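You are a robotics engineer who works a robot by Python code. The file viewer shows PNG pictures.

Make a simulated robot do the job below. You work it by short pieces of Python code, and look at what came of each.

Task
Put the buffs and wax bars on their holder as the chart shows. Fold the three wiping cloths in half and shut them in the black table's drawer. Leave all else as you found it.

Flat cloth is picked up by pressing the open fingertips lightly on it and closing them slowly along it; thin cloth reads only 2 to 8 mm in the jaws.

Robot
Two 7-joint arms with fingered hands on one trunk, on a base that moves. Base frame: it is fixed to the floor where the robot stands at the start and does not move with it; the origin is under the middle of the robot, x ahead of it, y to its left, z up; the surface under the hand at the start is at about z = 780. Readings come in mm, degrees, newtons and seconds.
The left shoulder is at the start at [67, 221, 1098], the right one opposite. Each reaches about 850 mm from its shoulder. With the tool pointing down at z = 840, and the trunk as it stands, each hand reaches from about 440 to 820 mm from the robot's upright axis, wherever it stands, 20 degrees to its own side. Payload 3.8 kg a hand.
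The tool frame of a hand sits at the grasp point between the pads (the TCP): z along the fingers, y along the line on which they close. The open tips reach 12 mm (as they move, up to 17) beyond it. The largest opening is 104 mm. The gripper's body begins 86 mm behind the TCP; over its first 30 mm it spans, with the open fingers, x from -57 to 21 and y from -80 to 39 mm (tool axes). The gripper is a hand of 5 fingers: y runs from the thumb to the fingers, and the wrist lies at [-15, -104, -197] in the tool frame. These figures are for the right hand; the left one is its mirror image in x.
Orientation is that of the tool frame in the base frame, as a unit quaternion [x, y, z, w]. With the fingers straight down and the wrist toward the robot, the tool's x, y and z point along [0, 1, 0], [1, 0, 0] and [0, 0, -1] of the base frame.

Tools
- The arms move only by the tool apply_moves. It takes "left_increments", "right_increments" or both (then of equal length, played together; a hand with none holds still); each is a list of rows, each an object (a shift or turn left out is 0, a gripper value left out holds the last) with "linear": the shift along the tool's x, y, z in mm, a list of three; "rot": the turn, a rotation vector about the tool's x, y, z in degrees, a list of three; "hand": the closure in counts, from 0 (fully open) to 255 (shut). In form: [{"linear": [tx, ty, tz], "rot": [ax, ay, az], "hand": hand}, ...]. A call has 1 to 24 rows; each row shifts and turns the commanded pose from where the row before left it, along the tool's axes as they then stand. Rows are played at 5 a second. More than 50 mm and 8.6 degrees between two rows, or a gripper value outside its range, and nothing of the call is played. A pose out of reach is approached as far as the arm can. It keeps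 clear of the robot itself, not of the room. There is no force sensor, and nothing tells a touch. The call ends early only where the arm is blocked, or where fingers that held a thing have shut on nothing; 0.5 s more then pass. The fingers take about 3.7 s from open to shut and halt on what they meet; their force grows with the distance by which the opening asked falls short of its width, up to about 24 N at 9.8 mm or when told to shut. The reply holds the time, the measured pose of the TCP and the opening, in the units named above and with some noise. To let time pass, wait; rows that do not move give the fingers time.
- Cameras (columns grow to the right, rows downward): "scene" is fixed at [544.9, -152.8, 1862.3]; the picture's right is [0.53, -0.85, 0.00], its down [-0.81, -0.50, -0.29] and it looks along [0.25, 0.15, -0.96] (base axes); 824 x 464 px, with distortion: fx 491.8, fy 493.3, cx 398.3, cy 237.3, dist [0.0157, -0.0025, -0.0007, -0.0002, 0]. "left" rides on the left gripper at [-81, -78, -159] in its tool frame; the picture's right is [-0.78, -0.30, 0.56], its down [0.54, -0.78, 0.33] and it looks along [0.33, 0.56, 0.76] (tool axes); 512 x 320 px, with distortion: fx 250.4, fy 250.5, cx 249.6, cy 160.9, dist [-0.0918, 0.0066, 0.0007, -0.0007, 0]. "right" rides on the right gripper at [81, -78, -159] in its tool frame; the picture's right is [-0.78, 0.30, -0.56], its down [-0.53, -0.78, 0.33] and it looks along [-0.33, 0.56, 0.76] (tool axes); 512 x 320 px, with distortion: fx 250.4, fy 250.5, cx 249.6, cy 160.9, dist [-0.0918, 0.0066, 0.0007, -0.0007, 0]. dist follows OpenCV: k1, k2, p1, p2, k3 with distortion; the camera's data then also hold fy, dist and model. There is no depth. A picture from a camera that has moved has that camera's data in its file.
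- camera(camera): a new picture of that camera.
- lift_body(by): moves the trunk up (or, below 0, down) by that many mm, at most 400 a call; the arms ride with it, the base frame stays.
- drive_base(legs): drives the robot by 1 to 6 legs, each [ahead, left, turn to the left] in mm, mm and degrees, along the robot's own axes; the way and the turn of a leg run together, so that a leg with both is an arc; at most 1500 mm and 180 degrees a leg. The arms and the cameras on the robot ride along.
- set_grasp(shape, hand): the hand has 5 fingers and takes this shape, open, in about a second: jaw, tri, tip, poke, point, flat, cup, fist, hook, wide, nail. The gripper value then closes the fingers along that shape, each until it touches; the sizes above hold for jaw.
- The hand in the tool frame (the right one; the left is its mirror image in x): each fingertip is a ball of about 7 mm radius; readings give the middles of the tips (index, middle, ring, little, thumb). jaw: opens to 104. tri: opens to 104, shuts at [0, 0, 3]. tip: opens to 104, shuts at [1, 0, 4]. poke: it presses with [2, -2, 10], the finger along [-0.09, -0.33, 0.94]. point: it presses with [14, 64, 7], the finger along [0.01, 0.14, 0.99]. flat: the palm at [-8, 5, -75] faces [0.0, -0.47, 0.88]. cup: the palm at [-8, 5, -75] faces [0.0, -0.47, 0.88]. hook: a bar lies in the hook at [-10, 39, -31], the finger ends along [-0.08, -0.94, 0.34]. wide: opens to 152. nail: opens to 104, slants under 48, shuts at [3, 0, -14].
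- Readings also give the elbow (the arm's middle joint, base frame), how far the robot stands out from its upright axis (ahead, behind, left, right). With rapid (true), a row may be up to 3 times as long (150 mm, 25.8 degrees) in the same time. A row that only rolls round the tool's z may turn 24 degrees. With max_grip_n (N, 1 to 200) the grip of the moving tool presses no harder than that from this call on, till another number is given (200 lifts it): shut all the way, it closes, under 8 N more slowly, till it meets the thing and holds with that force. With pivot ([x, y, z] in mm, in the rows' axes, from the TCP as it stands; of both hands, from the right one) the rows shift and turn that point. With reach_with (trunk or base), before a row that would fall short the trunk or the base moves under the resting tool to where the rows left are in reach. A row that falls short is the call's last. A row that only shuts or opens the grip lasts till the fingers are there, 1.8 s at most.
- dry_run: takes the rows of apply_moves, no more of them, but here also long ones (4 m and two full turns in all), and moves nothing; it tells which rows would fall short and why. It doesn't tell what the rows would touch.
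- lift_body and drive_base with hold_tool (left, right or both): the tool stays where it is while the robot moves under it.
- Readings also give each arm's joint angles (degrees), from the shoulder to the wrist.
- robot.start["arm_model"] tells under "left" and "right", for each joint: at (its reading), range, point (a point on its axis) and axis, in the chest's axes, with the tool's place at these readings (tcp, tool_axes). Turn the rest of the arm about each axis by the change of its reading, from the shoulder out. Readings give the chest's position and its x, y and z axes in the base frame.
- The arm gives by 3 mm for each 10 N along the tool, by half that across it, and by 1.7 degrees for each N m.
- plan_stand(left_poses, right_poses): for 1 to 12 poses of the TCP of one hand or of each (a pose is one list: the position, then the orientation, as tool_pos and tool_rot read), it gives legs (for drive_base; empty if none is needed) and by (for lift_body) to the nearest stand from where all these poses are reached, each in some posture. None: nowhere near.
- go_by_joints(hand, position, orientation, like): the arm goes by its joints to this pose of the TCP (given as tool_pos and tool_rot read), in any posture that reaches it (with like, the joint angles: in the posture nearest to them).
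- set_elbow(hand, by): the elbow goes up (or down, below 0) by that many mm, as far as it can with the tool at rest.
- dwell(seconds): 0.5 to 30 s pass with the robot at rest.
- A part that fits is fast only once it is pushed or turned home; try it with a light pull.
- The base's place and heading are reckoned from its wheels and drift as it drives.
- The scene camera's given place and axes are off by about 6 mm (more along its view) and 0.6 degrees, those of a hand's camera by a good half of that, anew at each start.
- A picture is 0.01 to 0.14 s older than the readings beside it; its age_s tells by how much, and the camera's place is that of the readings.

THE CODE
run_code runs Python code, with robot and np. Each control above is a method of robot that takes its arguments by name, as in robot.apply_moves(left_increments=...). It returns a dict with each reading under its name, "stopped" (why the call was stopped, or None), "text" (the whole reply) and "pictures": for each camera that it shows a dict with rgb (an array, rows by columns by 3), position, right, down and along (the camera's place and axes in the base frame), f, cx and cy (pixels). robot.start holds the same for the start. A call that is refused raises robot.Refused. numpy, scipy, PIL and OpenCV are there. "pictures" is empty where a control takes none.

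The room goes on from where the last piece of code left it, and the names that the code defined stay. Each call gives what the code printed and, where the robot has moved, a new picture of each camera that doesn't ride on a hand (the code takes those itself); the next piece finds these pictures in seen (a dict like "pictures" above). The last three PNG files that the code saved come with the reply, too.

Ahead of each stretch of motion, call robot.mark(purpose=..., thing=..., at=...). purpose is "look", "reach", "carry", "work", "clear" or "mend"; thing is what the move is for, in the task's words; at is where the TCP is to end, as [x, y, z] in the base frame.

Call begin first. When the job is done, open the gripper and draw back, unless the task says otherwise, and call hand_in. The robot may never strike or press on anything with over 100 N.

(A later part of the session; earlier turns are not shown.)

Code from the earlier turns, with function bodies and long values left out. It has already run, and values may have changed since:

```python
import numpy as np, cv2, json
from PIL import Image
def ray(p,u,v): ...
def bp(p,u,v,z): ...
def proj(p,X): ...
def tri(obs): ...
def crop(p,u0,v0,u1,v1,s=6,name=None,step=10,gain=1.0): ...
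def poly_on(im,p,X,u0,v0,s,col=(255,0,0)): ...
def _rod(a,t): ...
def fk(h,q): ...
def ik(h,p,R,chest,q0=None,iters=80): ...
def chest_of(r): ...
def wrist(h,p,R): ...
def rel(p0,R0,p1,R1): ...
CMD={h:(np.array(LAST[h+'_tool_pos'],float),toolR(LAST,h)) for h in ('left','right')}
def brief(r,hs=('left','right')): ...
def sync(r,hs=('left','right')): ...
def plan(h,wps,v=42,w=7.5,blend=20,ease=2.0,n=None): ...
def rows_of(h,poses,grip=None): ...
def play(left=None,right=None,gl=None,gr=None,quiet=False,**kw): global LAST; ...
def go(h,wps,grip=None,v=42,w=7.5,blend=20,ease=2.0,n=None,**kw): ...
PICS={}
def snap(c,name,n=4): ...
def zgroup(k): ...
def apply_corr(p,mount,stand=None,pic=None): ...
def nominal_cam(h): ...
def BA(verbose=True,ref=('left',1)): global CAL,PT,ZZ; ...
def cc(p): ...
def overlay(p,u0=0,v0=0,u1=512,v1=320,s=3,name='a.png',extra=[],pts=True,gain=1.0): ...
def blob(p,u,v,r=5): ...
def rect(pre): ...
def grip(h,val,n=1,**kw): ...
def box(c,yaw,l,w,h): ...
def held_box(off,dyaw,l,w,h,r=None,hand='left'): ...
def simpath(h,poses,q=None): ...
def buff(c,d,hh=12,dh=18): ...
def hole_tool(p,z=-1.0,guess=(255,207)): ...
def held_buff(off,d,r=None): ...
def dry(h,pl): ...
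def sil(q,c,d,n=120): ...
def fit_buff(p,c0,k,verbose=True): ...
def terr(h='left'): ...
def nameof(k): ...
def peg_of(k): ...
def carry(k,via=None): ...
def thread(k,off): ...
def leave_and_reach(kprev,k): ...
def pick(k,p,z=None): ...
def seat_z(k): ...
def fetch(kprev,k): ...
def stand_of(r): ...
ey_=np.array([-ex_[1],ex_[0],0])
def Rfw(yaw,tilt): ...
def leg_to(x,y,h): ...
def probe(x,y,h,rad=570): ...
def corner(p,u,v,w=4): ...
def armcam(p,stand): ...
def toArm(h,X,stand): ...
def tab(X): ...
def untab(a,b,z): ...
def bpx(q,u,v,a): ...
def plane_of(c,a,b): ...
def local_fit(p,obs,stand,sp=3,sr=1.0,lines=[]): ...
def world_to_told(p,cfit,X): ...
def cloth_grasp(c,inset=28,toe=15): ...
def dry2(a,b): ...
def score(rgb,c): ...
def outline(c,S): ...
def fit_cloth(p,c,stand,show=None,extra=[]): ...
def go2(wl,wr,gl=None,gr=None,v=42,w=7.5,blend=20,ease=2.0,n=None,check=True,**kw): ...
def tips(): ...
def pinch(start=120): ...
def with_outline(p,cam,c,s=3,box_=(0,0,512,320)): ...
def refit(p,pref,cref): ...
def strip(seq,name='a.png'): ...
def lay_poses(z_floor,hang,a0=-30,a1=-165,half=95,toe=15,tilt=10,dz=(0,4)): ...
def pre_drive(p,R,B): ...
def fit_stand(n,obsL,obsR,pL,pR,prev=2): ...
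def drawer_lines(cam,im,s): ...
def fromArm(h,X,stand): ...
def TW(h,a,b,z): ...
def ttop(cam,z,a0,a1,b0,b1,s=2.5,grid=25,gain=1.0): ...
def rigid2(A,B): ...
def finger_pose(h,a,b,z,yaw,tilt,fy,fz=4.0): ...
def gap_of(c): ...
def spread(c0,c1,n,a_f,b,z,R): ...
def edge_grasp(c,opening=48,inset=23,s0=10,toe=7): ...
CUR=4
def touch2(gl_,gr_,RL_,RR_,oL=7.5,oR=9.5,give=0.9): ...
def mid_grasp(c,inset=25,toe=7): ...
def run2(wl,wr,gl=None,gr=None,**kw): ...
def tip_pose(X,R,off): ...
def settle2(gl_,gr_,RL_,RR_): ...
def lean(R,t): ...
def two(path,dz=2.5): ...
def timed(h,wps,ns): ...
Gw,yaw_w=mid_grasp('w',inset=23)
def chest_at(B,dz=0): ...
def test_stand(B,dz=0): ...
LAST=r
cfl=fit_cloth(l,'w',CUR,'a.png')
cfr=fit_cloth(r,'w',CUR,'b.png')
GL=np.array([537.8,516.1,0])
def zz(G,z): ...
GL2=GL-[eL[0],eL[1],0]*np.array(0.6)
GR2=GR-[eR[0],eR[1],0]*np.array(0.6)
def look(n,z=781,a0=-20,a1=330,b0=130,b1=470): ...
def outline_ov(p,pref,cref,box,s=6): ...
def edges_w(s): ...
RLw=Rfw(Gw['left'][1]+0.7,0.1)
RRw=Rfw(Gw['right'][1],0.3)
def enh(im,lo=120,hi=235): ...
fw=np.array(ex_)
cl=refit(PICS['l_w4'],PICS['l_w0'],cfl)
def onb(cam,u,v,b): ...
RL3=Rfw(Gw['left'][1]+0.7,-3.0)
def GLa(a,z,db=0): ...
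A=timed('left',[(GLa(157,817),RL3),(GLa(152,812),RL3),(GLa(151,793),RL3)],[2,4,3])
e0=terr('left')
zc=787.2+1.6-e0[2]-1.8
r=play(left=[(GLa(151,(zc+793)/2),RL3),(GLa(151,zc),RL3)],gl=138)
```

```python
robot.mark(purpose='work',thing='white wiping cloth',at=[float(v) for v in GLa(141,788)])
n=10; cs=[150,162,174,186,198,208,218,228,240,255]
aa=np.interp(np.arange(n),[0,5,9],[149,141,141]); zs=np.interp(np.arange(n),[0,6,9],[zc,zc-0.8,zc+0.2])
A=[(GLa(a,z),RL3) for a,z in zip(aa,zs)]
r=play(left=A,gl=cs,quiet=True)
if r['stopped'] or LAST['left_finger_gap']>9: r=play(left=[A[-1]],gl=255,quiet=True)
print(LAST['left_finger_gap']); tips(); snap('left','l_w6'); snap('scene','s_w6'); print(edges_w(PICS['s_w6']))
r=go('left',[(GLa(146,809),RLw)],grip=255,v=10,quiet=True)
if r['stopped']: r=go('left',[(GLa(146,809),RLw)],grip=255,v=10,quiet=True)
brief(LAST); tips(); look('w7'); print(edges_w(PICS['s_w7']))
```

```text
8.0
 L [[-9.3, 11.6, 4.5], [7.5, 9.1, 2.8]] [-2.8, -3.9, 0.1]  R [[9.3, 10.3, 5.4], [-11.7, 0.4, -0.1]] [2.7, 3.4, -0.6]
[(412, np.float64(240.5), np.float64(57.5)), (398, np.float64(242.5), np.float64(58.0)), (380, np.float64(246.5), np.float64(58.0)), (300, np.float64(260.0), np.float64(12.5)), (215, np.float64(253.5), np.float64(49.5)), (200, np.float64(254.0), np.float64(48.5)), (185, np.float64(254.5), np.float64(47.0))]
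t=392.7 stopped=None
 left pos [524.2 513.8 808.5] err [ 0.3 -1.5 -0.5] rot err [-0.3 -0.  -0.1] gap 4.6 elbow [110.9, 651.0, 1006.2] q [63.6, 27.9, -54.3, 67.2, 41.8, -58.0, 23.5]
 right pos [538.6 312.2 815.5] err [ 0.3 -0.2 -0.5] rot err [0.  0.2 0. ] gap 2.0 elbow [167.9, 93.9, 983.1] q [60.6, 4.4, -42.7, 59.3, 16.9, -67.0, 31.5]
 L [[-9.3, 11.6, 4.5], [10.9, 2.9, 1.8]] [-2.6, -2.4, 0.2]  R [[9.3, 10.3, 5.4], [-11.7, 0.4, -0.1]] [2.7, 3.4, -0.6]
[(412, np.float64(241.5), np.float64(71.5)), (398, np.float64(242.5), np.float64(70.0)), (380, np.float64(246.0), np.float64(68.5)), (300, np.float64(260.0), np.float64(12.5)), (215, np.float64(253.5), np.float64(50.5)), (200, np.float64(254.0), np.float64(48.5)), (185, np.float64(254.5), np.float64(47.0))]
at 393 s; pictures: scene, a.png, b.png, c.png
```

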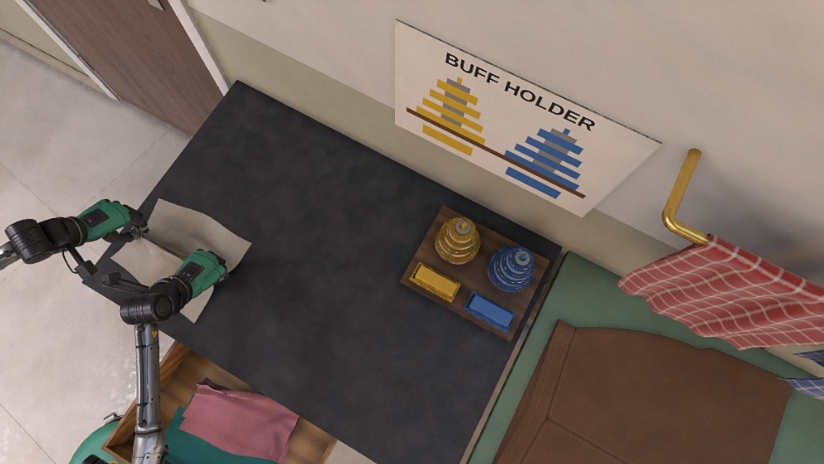

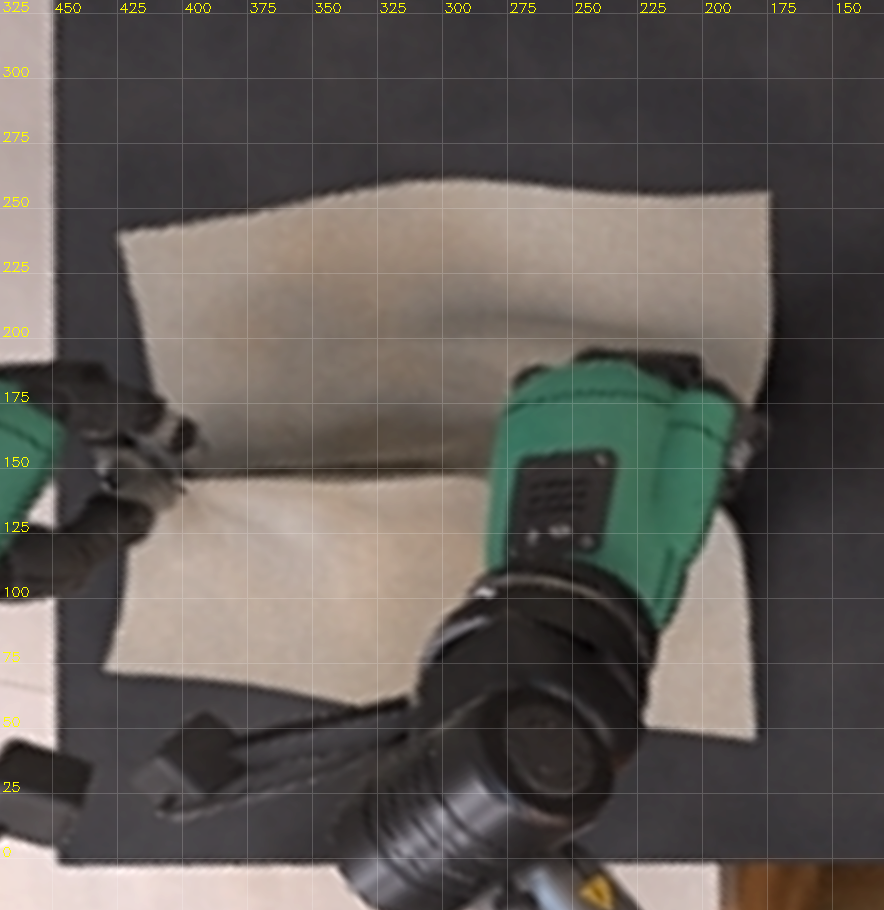

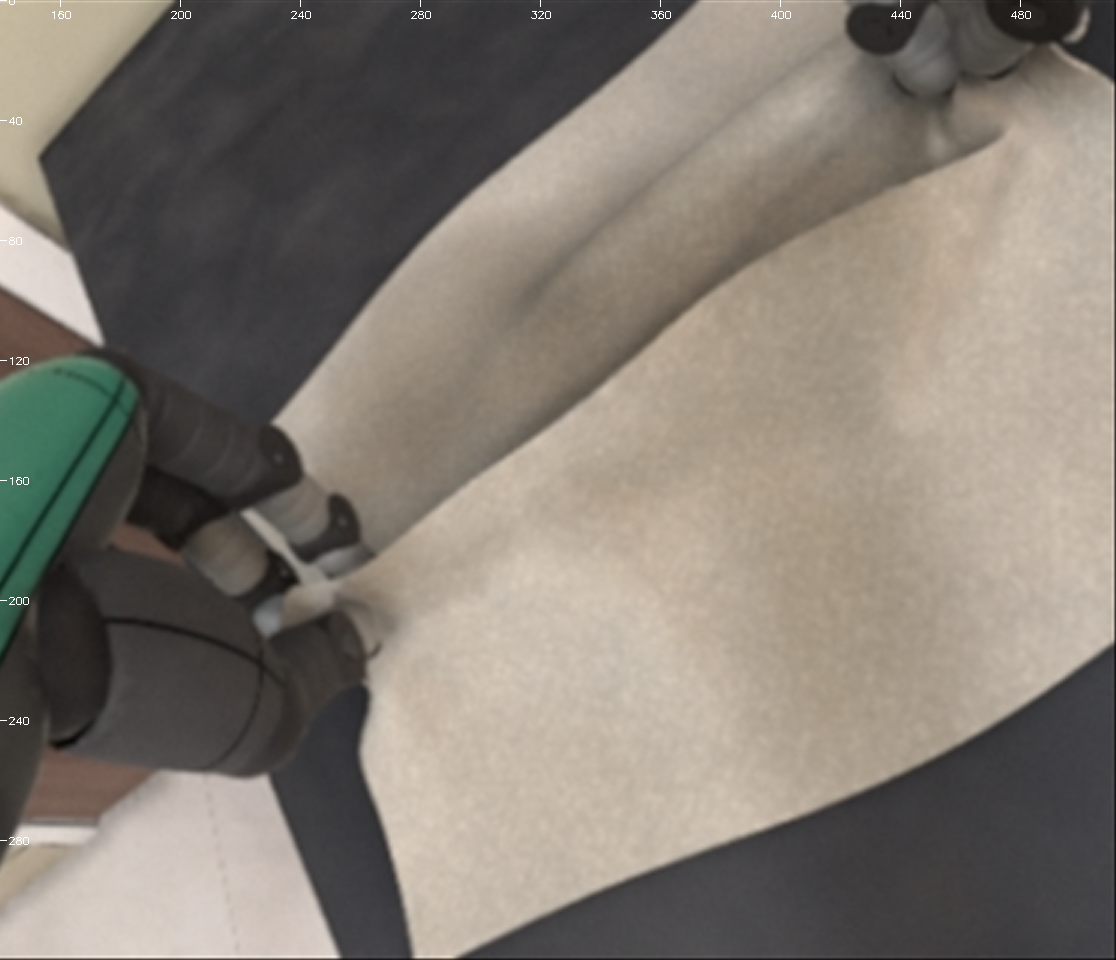

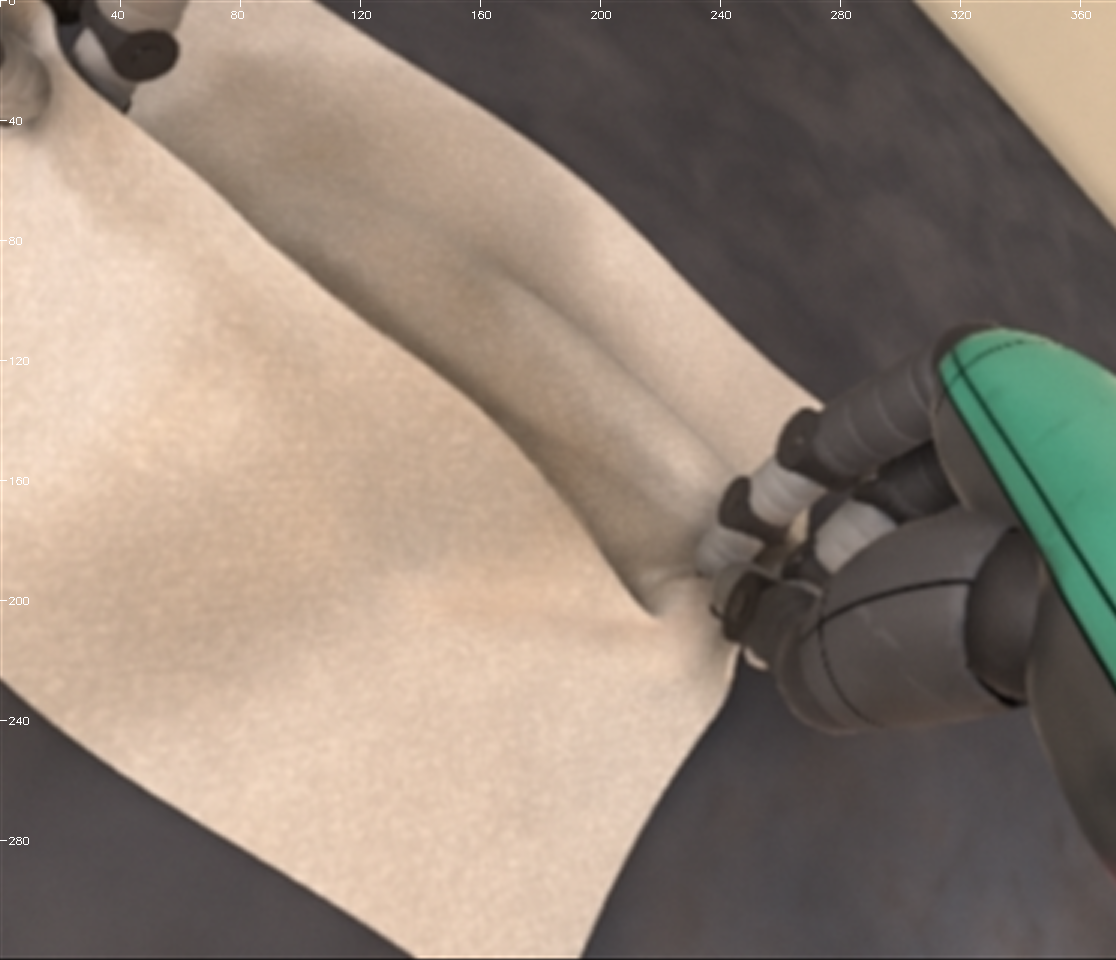

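```python
robot.mark(purpose='carry',thing='white wiping cloth',at=[float(v) for v in TW('left',190,120,935)])
tl=tab(fromArm('left',CMD['left'][0],CUR)); tr=tab(fromArm('right',CMD['right'][0],CUR)); print(tl,tr)
SP=tl[1]-tr[1]
RLc=Rfw(Gw['left'][1]+0.7+1.4,0); RRc=Rfw(Gw['right'][1]+1.4,0)
def twoW(path,dz=2.5,dl=(0,0)):
    return [(TW('left',a+dl[0],b,z+dl[1]),lean(RLc,t)) for a,b,z,t in path],[(TW('right',a,b-SP,z+dz),lean(RRc,t)) for a,b,z,t in path]
wl,wr=twoW([(150,tl[1]-2,880,0),(152,tl[1]-20,935,2),(165,260,945,6),(170,118,940,8)])
r=run2(wl,wr,gl=255,gr=255,v=26,ease=3,blend=22)
robot.dwell(seconds=0.8)
s=snap('scene','s_w8'); l=snap('left','l_w8'); r=snap('right','r_w8')
crop(l,140,0,512,320,3,'a.png',step=40); crop(r,0,0,372,320,3,'b.png',step=40); crop(s,170,230,400,420,5,'c.png',step=20,gain=1.2); tips()
```

```text
[147.2 397.4 810.8] [150.2 192.8 814.1]
t=397.2 stopped=None
 left pos [560.5 236.2 937.9] err [-0.2 -1.2 -0.3] rot err [-0.2 -0.1  0. ] gap 3.6 elbow [176.0, 465.9, 1107.2] q [89.2, -9.1, -75.5, 41.5, 39.4, -61.3, 48.6]
 right pos [572.5  34.5 943.4] err [-0.3  0.2 -0.9] rot err [0.  0.1 0. ] gap 2.0 elbow [144.2, -59.0, 1006.9] q [58.8, 33.8, -22.6, 75.0, 39.1, -70.2, 4.2]
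 L [[-8.1, 11.9, 3.9], [12.4, 3.0, 1.2]] [-2.6, -2.4, 0.2]  R [[9.3, 10.3, 5.4], [-11.7, 0.4, -0.1]] [2.7, 3.4, -0.6]
at 398 s; pictures: scene, a.png, b.png, c.png
```

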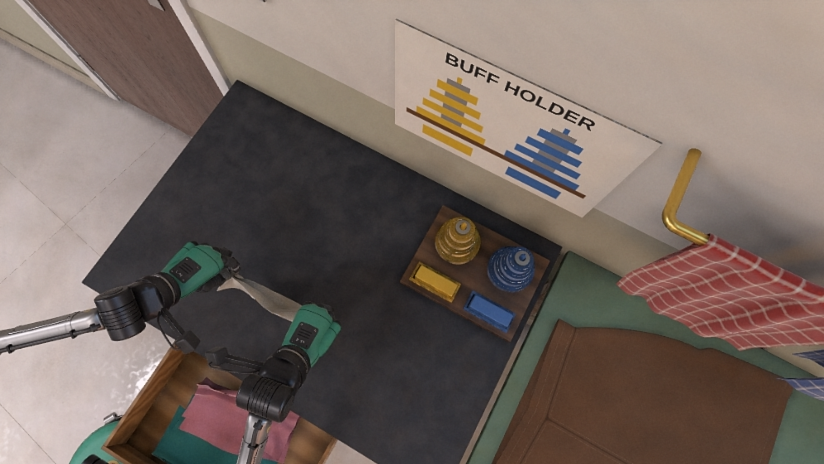

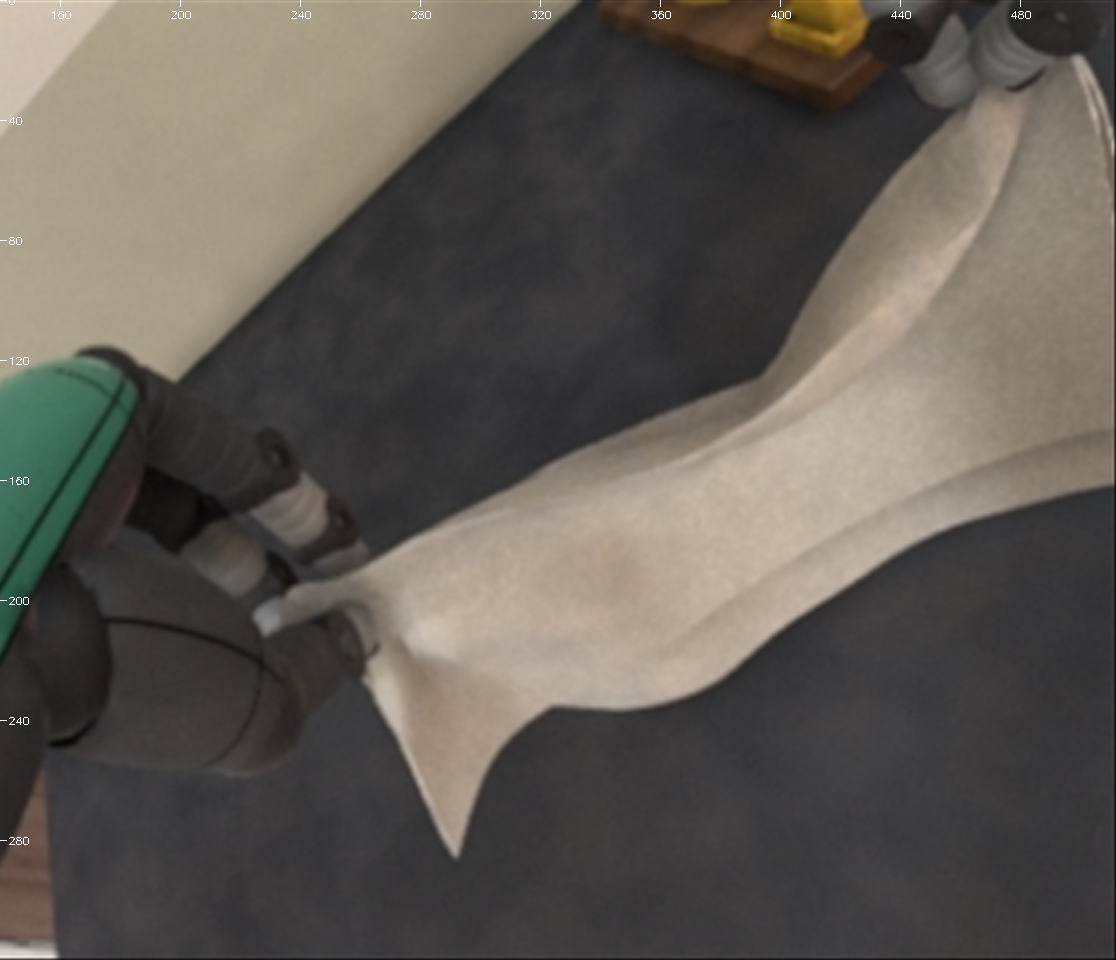

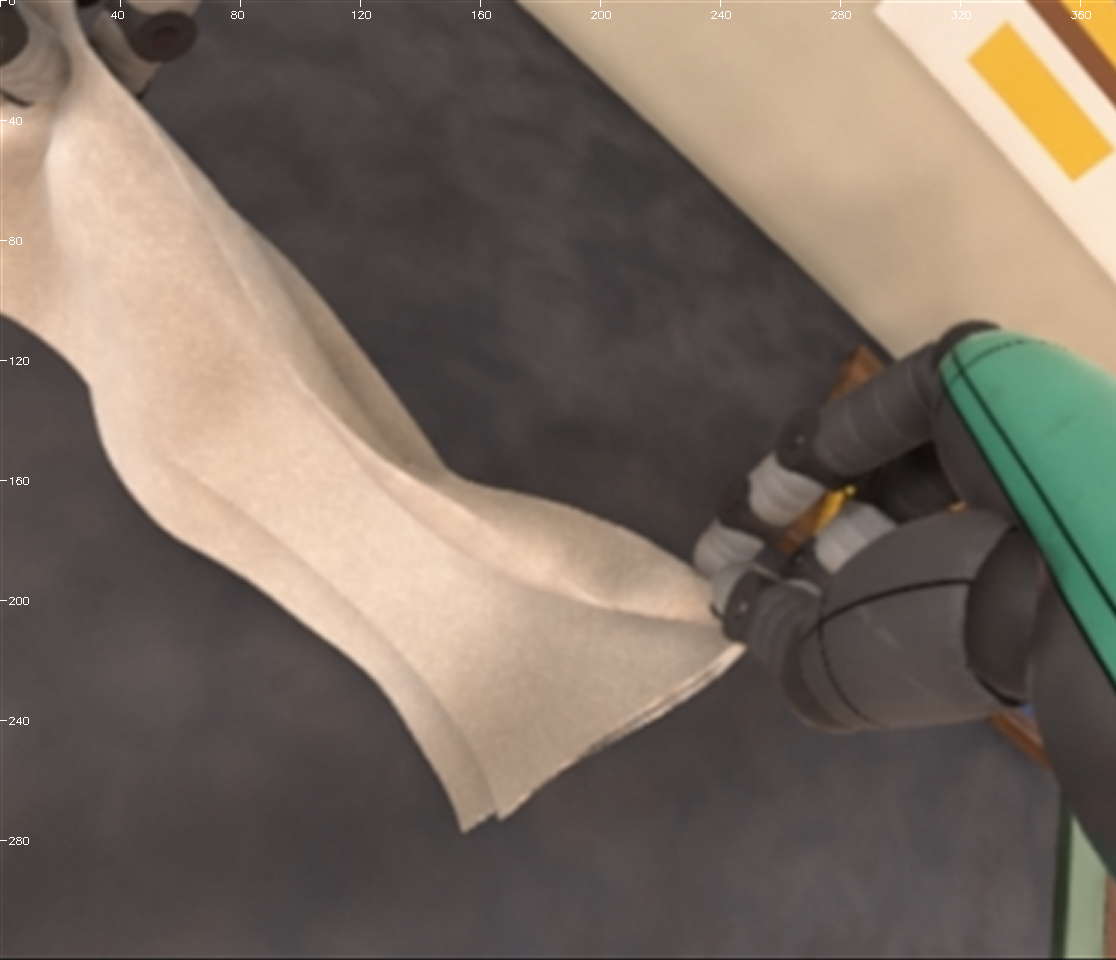

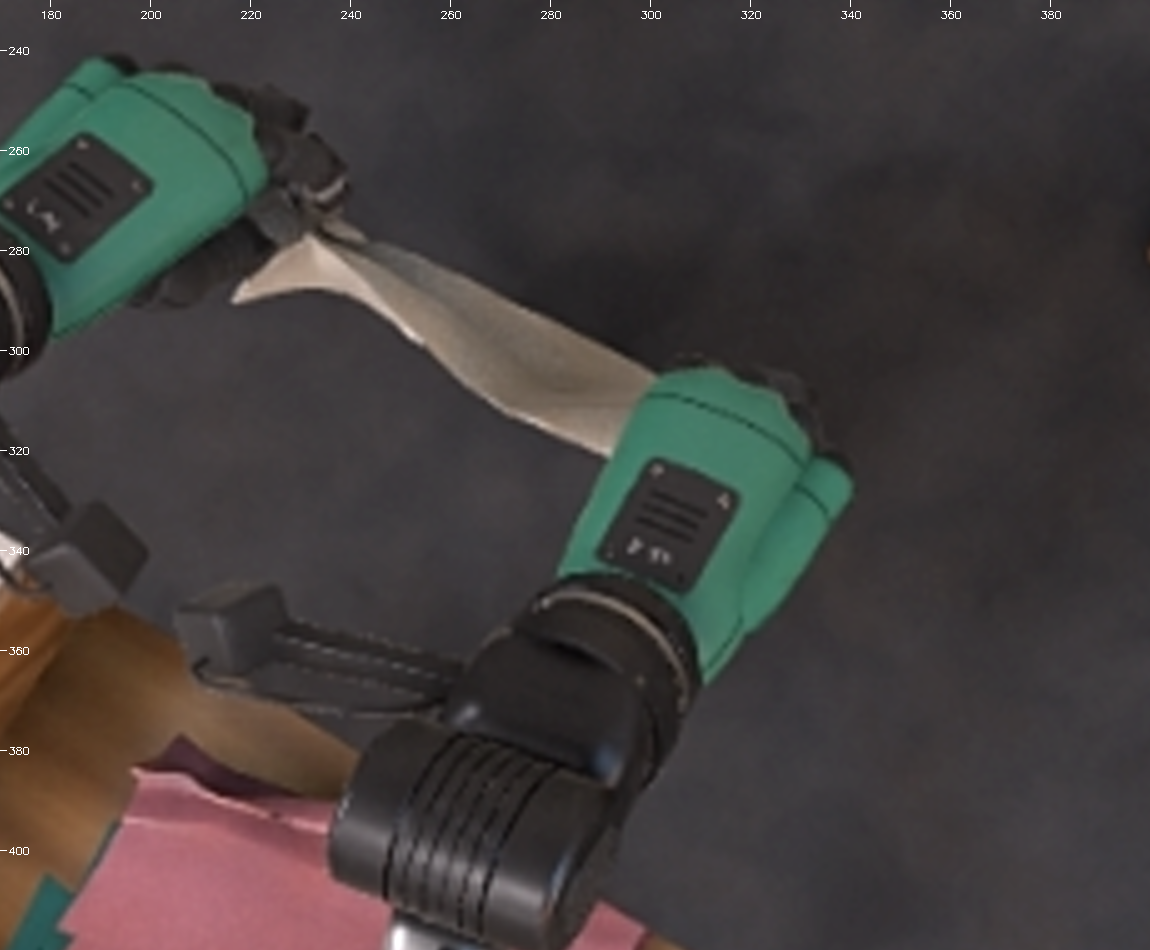

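```python
cl,cr,cs_=armcam(PICS['l_w8'],CUR),armcam(PICS['r_w8'],CUR),cc(PICS['s_w8'])
print('TCP',np.round(tab(fromArm('left',LAST['left_tool_pos'],CUR))),np.round(tab(fromArm('right',LAST['right_tool_pos'],CUR))))
for name,obs in [('NL',[(cl,292,285.5),(cs_,216.3,290)]),('junction',[(cl,324,235.5),(cr,29.5,128)]),('near edge start',[(cl,358,218),(cr,52,152)]),('fold low',[(cl,395,125),(cr,150,157)])]:
    X,e=tri(obs); print(name,np.round(tab(X)),np.round(e,1))
# edges by epipolar matching
def poly(P,n=200):
    P=np.array(P,float); s=np.r_[0,np.cumsum(np.linalg.norm(np.diff(P,axis=0),axis=1))]; t=np.linspace(0,s[-1],n); return np.c_[np.interp(t,s,P[:,0]),np.interp(t,s,P[:,1])]
for nm,uv in (('NR',(166,273)),('FR',(154,277))):
    o,d=ray(cr,*uv); print(nm,[ (z,np.round(tab(o+d*(z-o[2])/d[2])[:2]).tolist(),np.round(proj(cl,o+d*(z-o[2])/d[2])[0]).tolist()) for z in (850,835,820,805,790)])
crop(PICS['l_w8'],250,170,420,300,8,'a.png',step=20); crop(PICS['r_w8'],0,60,200,290,5,'b.png',step=20);
```

```text
TCP [170. 117. 940.] [170. -86. 942.]
NL [129. 144. 866.] [0.3 0.3]
junction [180. 112. 793.] [2.3 2.3]
near edge start [159.  64. 833.] [2.3 2.3]
fold low [180.  -9. 895.] [1.7 1.7]
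NR [(850, [120.0, -83.0], [535.0, 142.0]), (835, [124.0, -87.0], [532.0, 145.0]), (820, [127.0, -91.0], [528.0, 148.0]), (805, [131.0, -95.0], [525.0, 150.0]), (790, [135.0, -99.0], [522.0, 152.0])]
FR [(850, [112.0, -75.0], [537.0, 155.0]), (835, [115.0, -78.0], [533.0, 158.0]), (820, [118.0, -82.0], [529.0, 161.0]), (805, [122.0, -86.0], [526.0, 163.0]), (790, [125.0, -89.0], [523.0, 165.0])]
at 398 s; pictures: a.png, b.png
```

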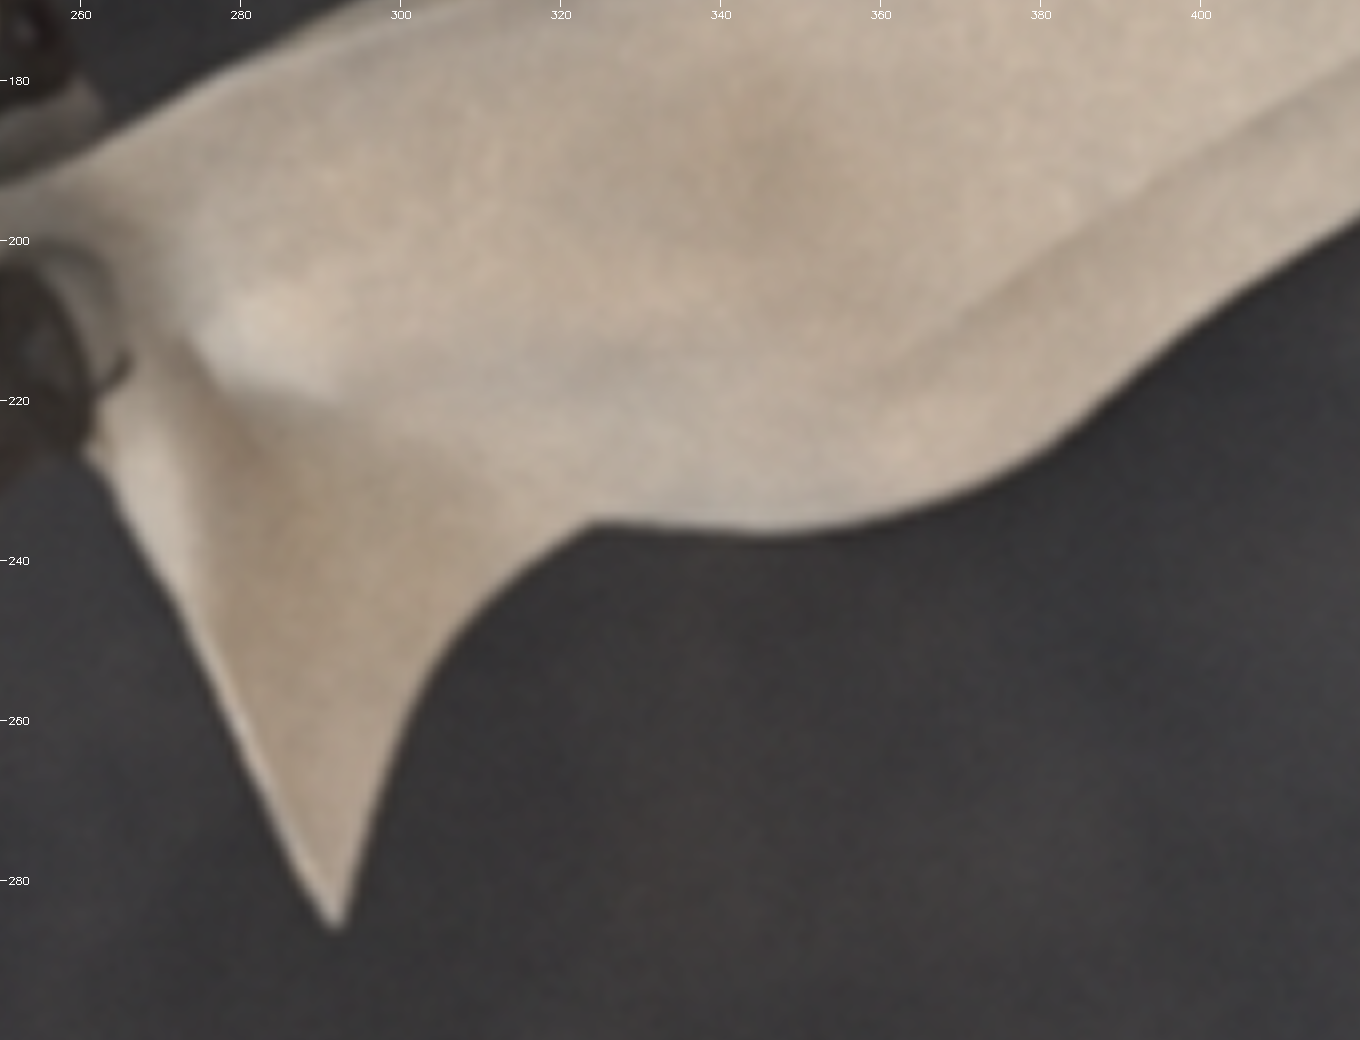

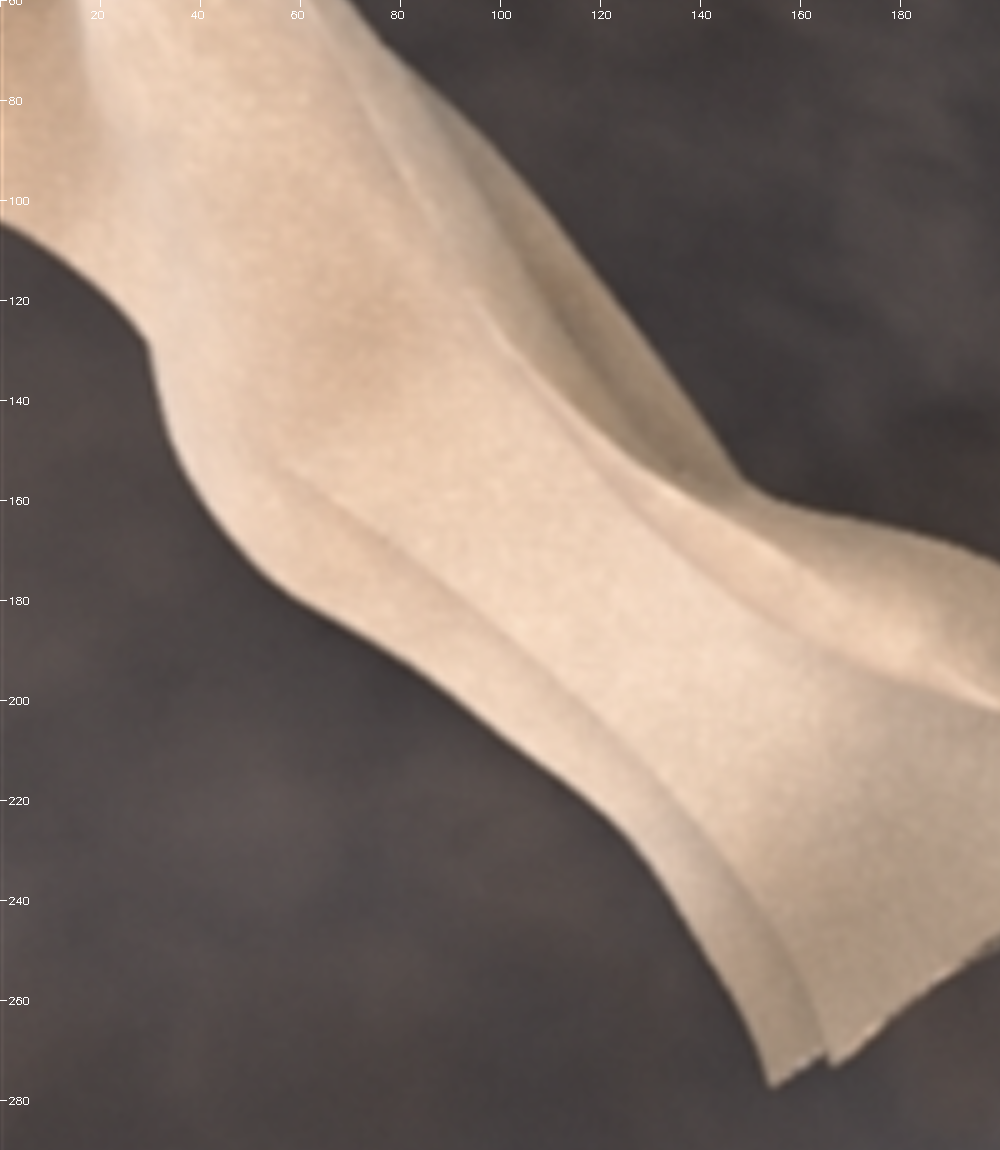

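```python
r=run2([(TW('left',170,124,908),lean(RLc,6))],[(TW('right',170,-95,943),lean(RRc,6))],gl=255,gr=255,v=10,ease=2)
robot.dwell(seconds=0.5)
s=snap('scene','s_w9'); l=snap('left','l_w9'); r=snap('right','r_w9')
crop(l,140,0,512,320,3,'a.png',step=40); crop(r,0,0,372,320,3,'b.png',step=40); crop(s,170,230,400,420,5,'c.png',step=20,gain=1.2); tips()
```

```text
t=399.7 stopped=None
 left pos [560.3 242.5 905.9] err [-0.1 -0.9 -0.3] rot err [-0.  -0.3 -0.1] gap 3.6 elbow [174.9, 463.0, 1104.2] q [89.0, -9.4, -81.3, 38.2, 44.8, -57.5, 48.8]
 right pos [572.7  26.5 944.3] err [-0.5  0.5 -0.5] rot err [ 0.3 -0.2  0. ] gap 2.0 elbow [148.1, -59.1, 1012.9] q [60.2, 33.7, -22.5, 72.6, 40.2, -71.4, 2.6]
 L [[-8.1, 11.9, 3.9], [12.4, 3.0, 1.2]] [-2.6, -2.4, 0.2]  R [[9.3, 10.3, 5.4], [-11.7, 0.4, -0.1]] [2.7, 3.4, -0.6]
at 400 s; pictures: scene, a.png, b.png, c.png
```

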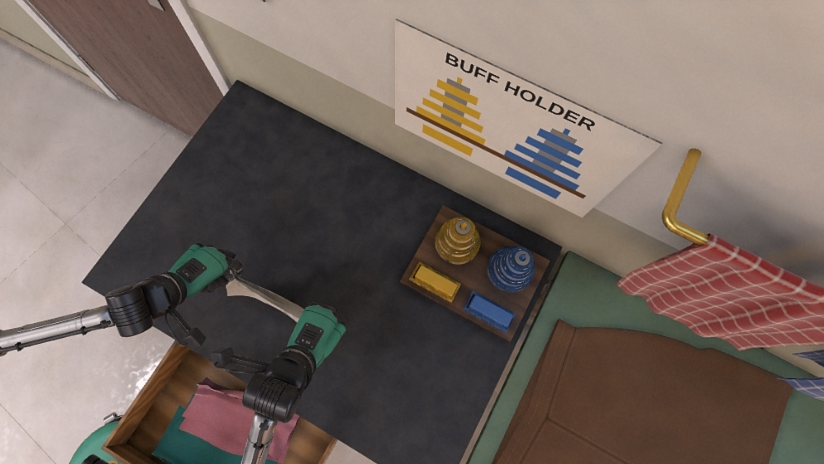

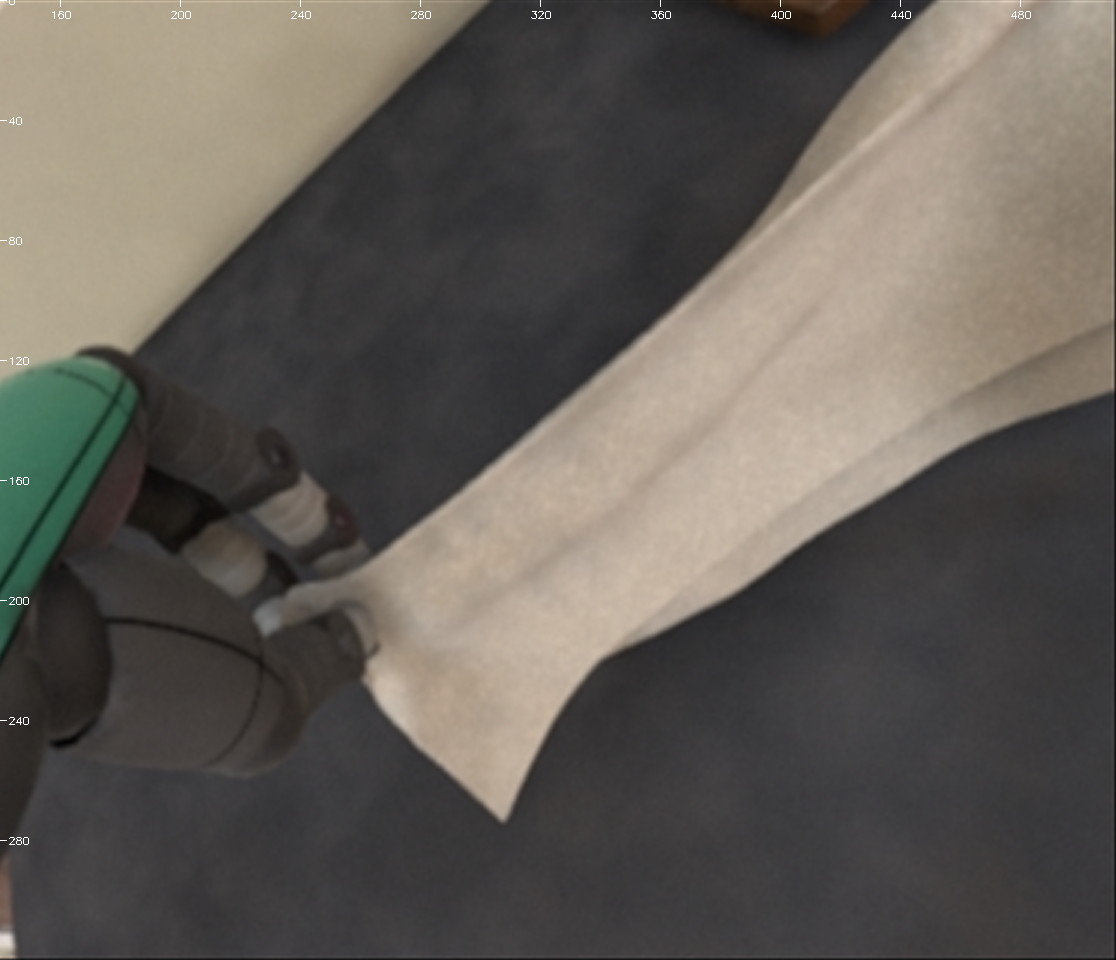

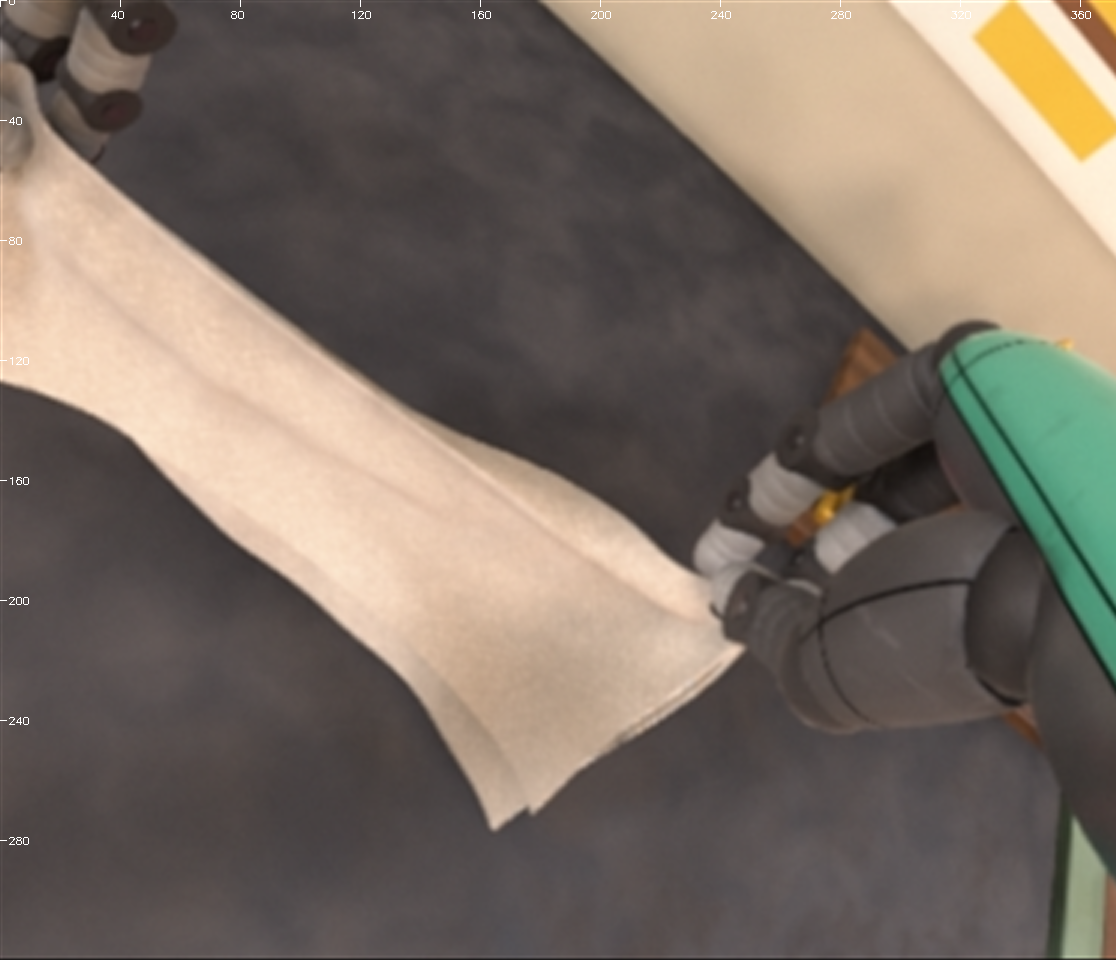

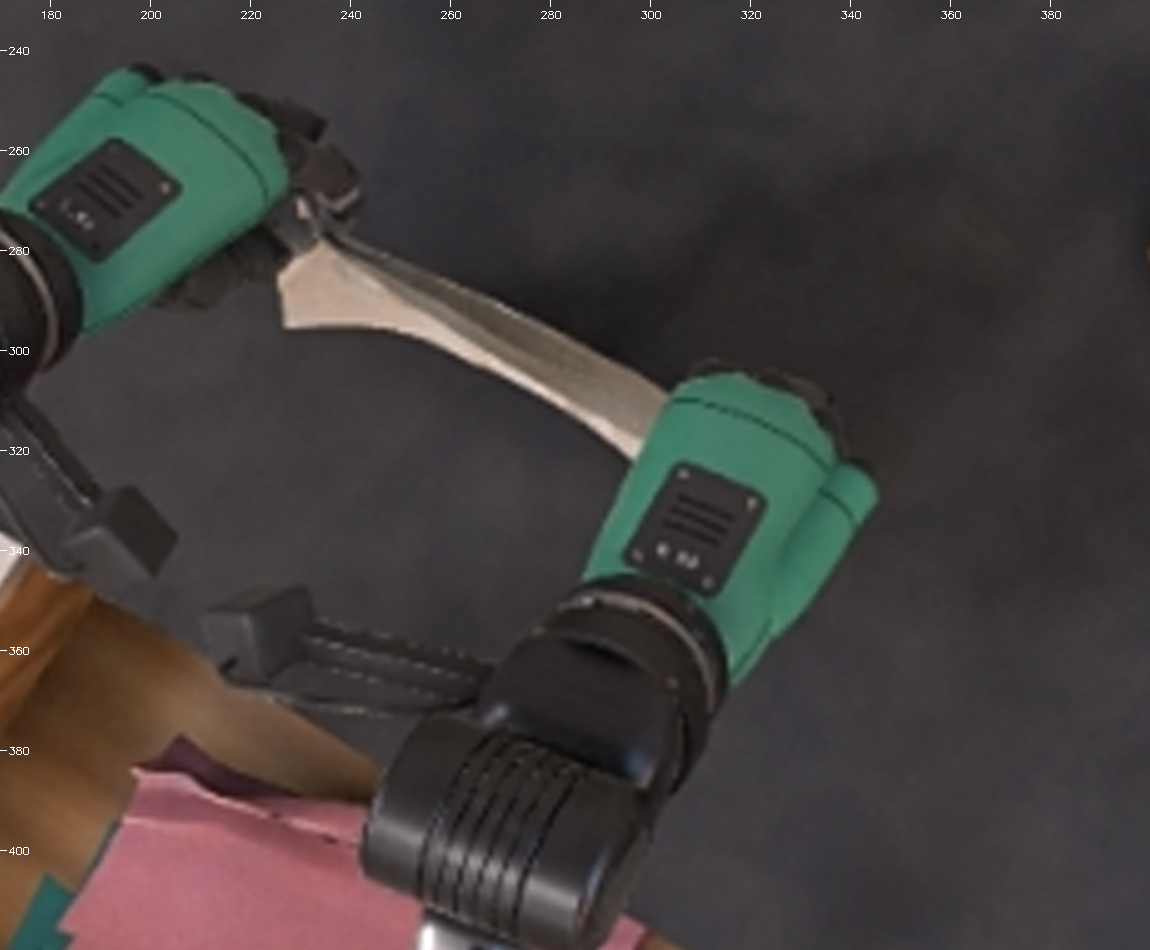

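```python
robot.mark(purpose='carry',thing='white wiping cloth',at=[float(v) for v in TW('left',-122,122,702)])
def pw(h,path):
    R0=RLc if h=='left' else RRc; b=122 if h=='left' else -98
    return [(TW(h,a,b,z),lean(R0,t)) for a,z,t in path]
pr=[(-40,940,-3),(-130,905,-12),(-188,852,-15),(-190,826,-15),(-168,798,-12)]
pl=[(a,z-35,t) for a,z,t in pr]
A=plan('left',pw('left',pl),24,7.5,12,4); B=plan('right',pw('right',pr),24,7.5,12,4,len(A))
if dry2(A,B):
    r=play(left=A,right=B,gl=255,gr=255)
    s=snap('scene','s_w10'); l=snap('left','l_w10'); r=snap('right','r_w10')
    crop(l,140,0,512,320,3,'a.png',step=40); crop(r,0,0,372,320,3,'b.png',step=40)
    Image.fromarray(np.hstack([ttop(armcam(l,CUR),680,-270,-30,-150,200,s=2.2),ttop(armcam(r,CUR),680,-270,-30,-150,200,s=2.2)])).save('c.png')
```

```text
t=405.1 stopped=None
 left pos [222.5 222.8 761.1] err [-0.2 -1.8 -0.4] rot err [-0.1 -0.  -0.1] gap 3.6 elbow [147.9, 572.9, 1017.1] q [73.0, 12.6, -97.5, 106.3, 37.3, -83.8, 91.9]
 right pos [235.7   5.2 797.6] err [-0.5  0.3 -1.4] rot err [ 0.2  0.  -0.1] gap 2.0 elbow [-123.9, -143.1, 956.9] q [-18.9, 46.1, 16.0, 132.4, 44.7, -78.3, 15.5]
at 406 s; pictures: scene, a.png, b.png, c.png
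```

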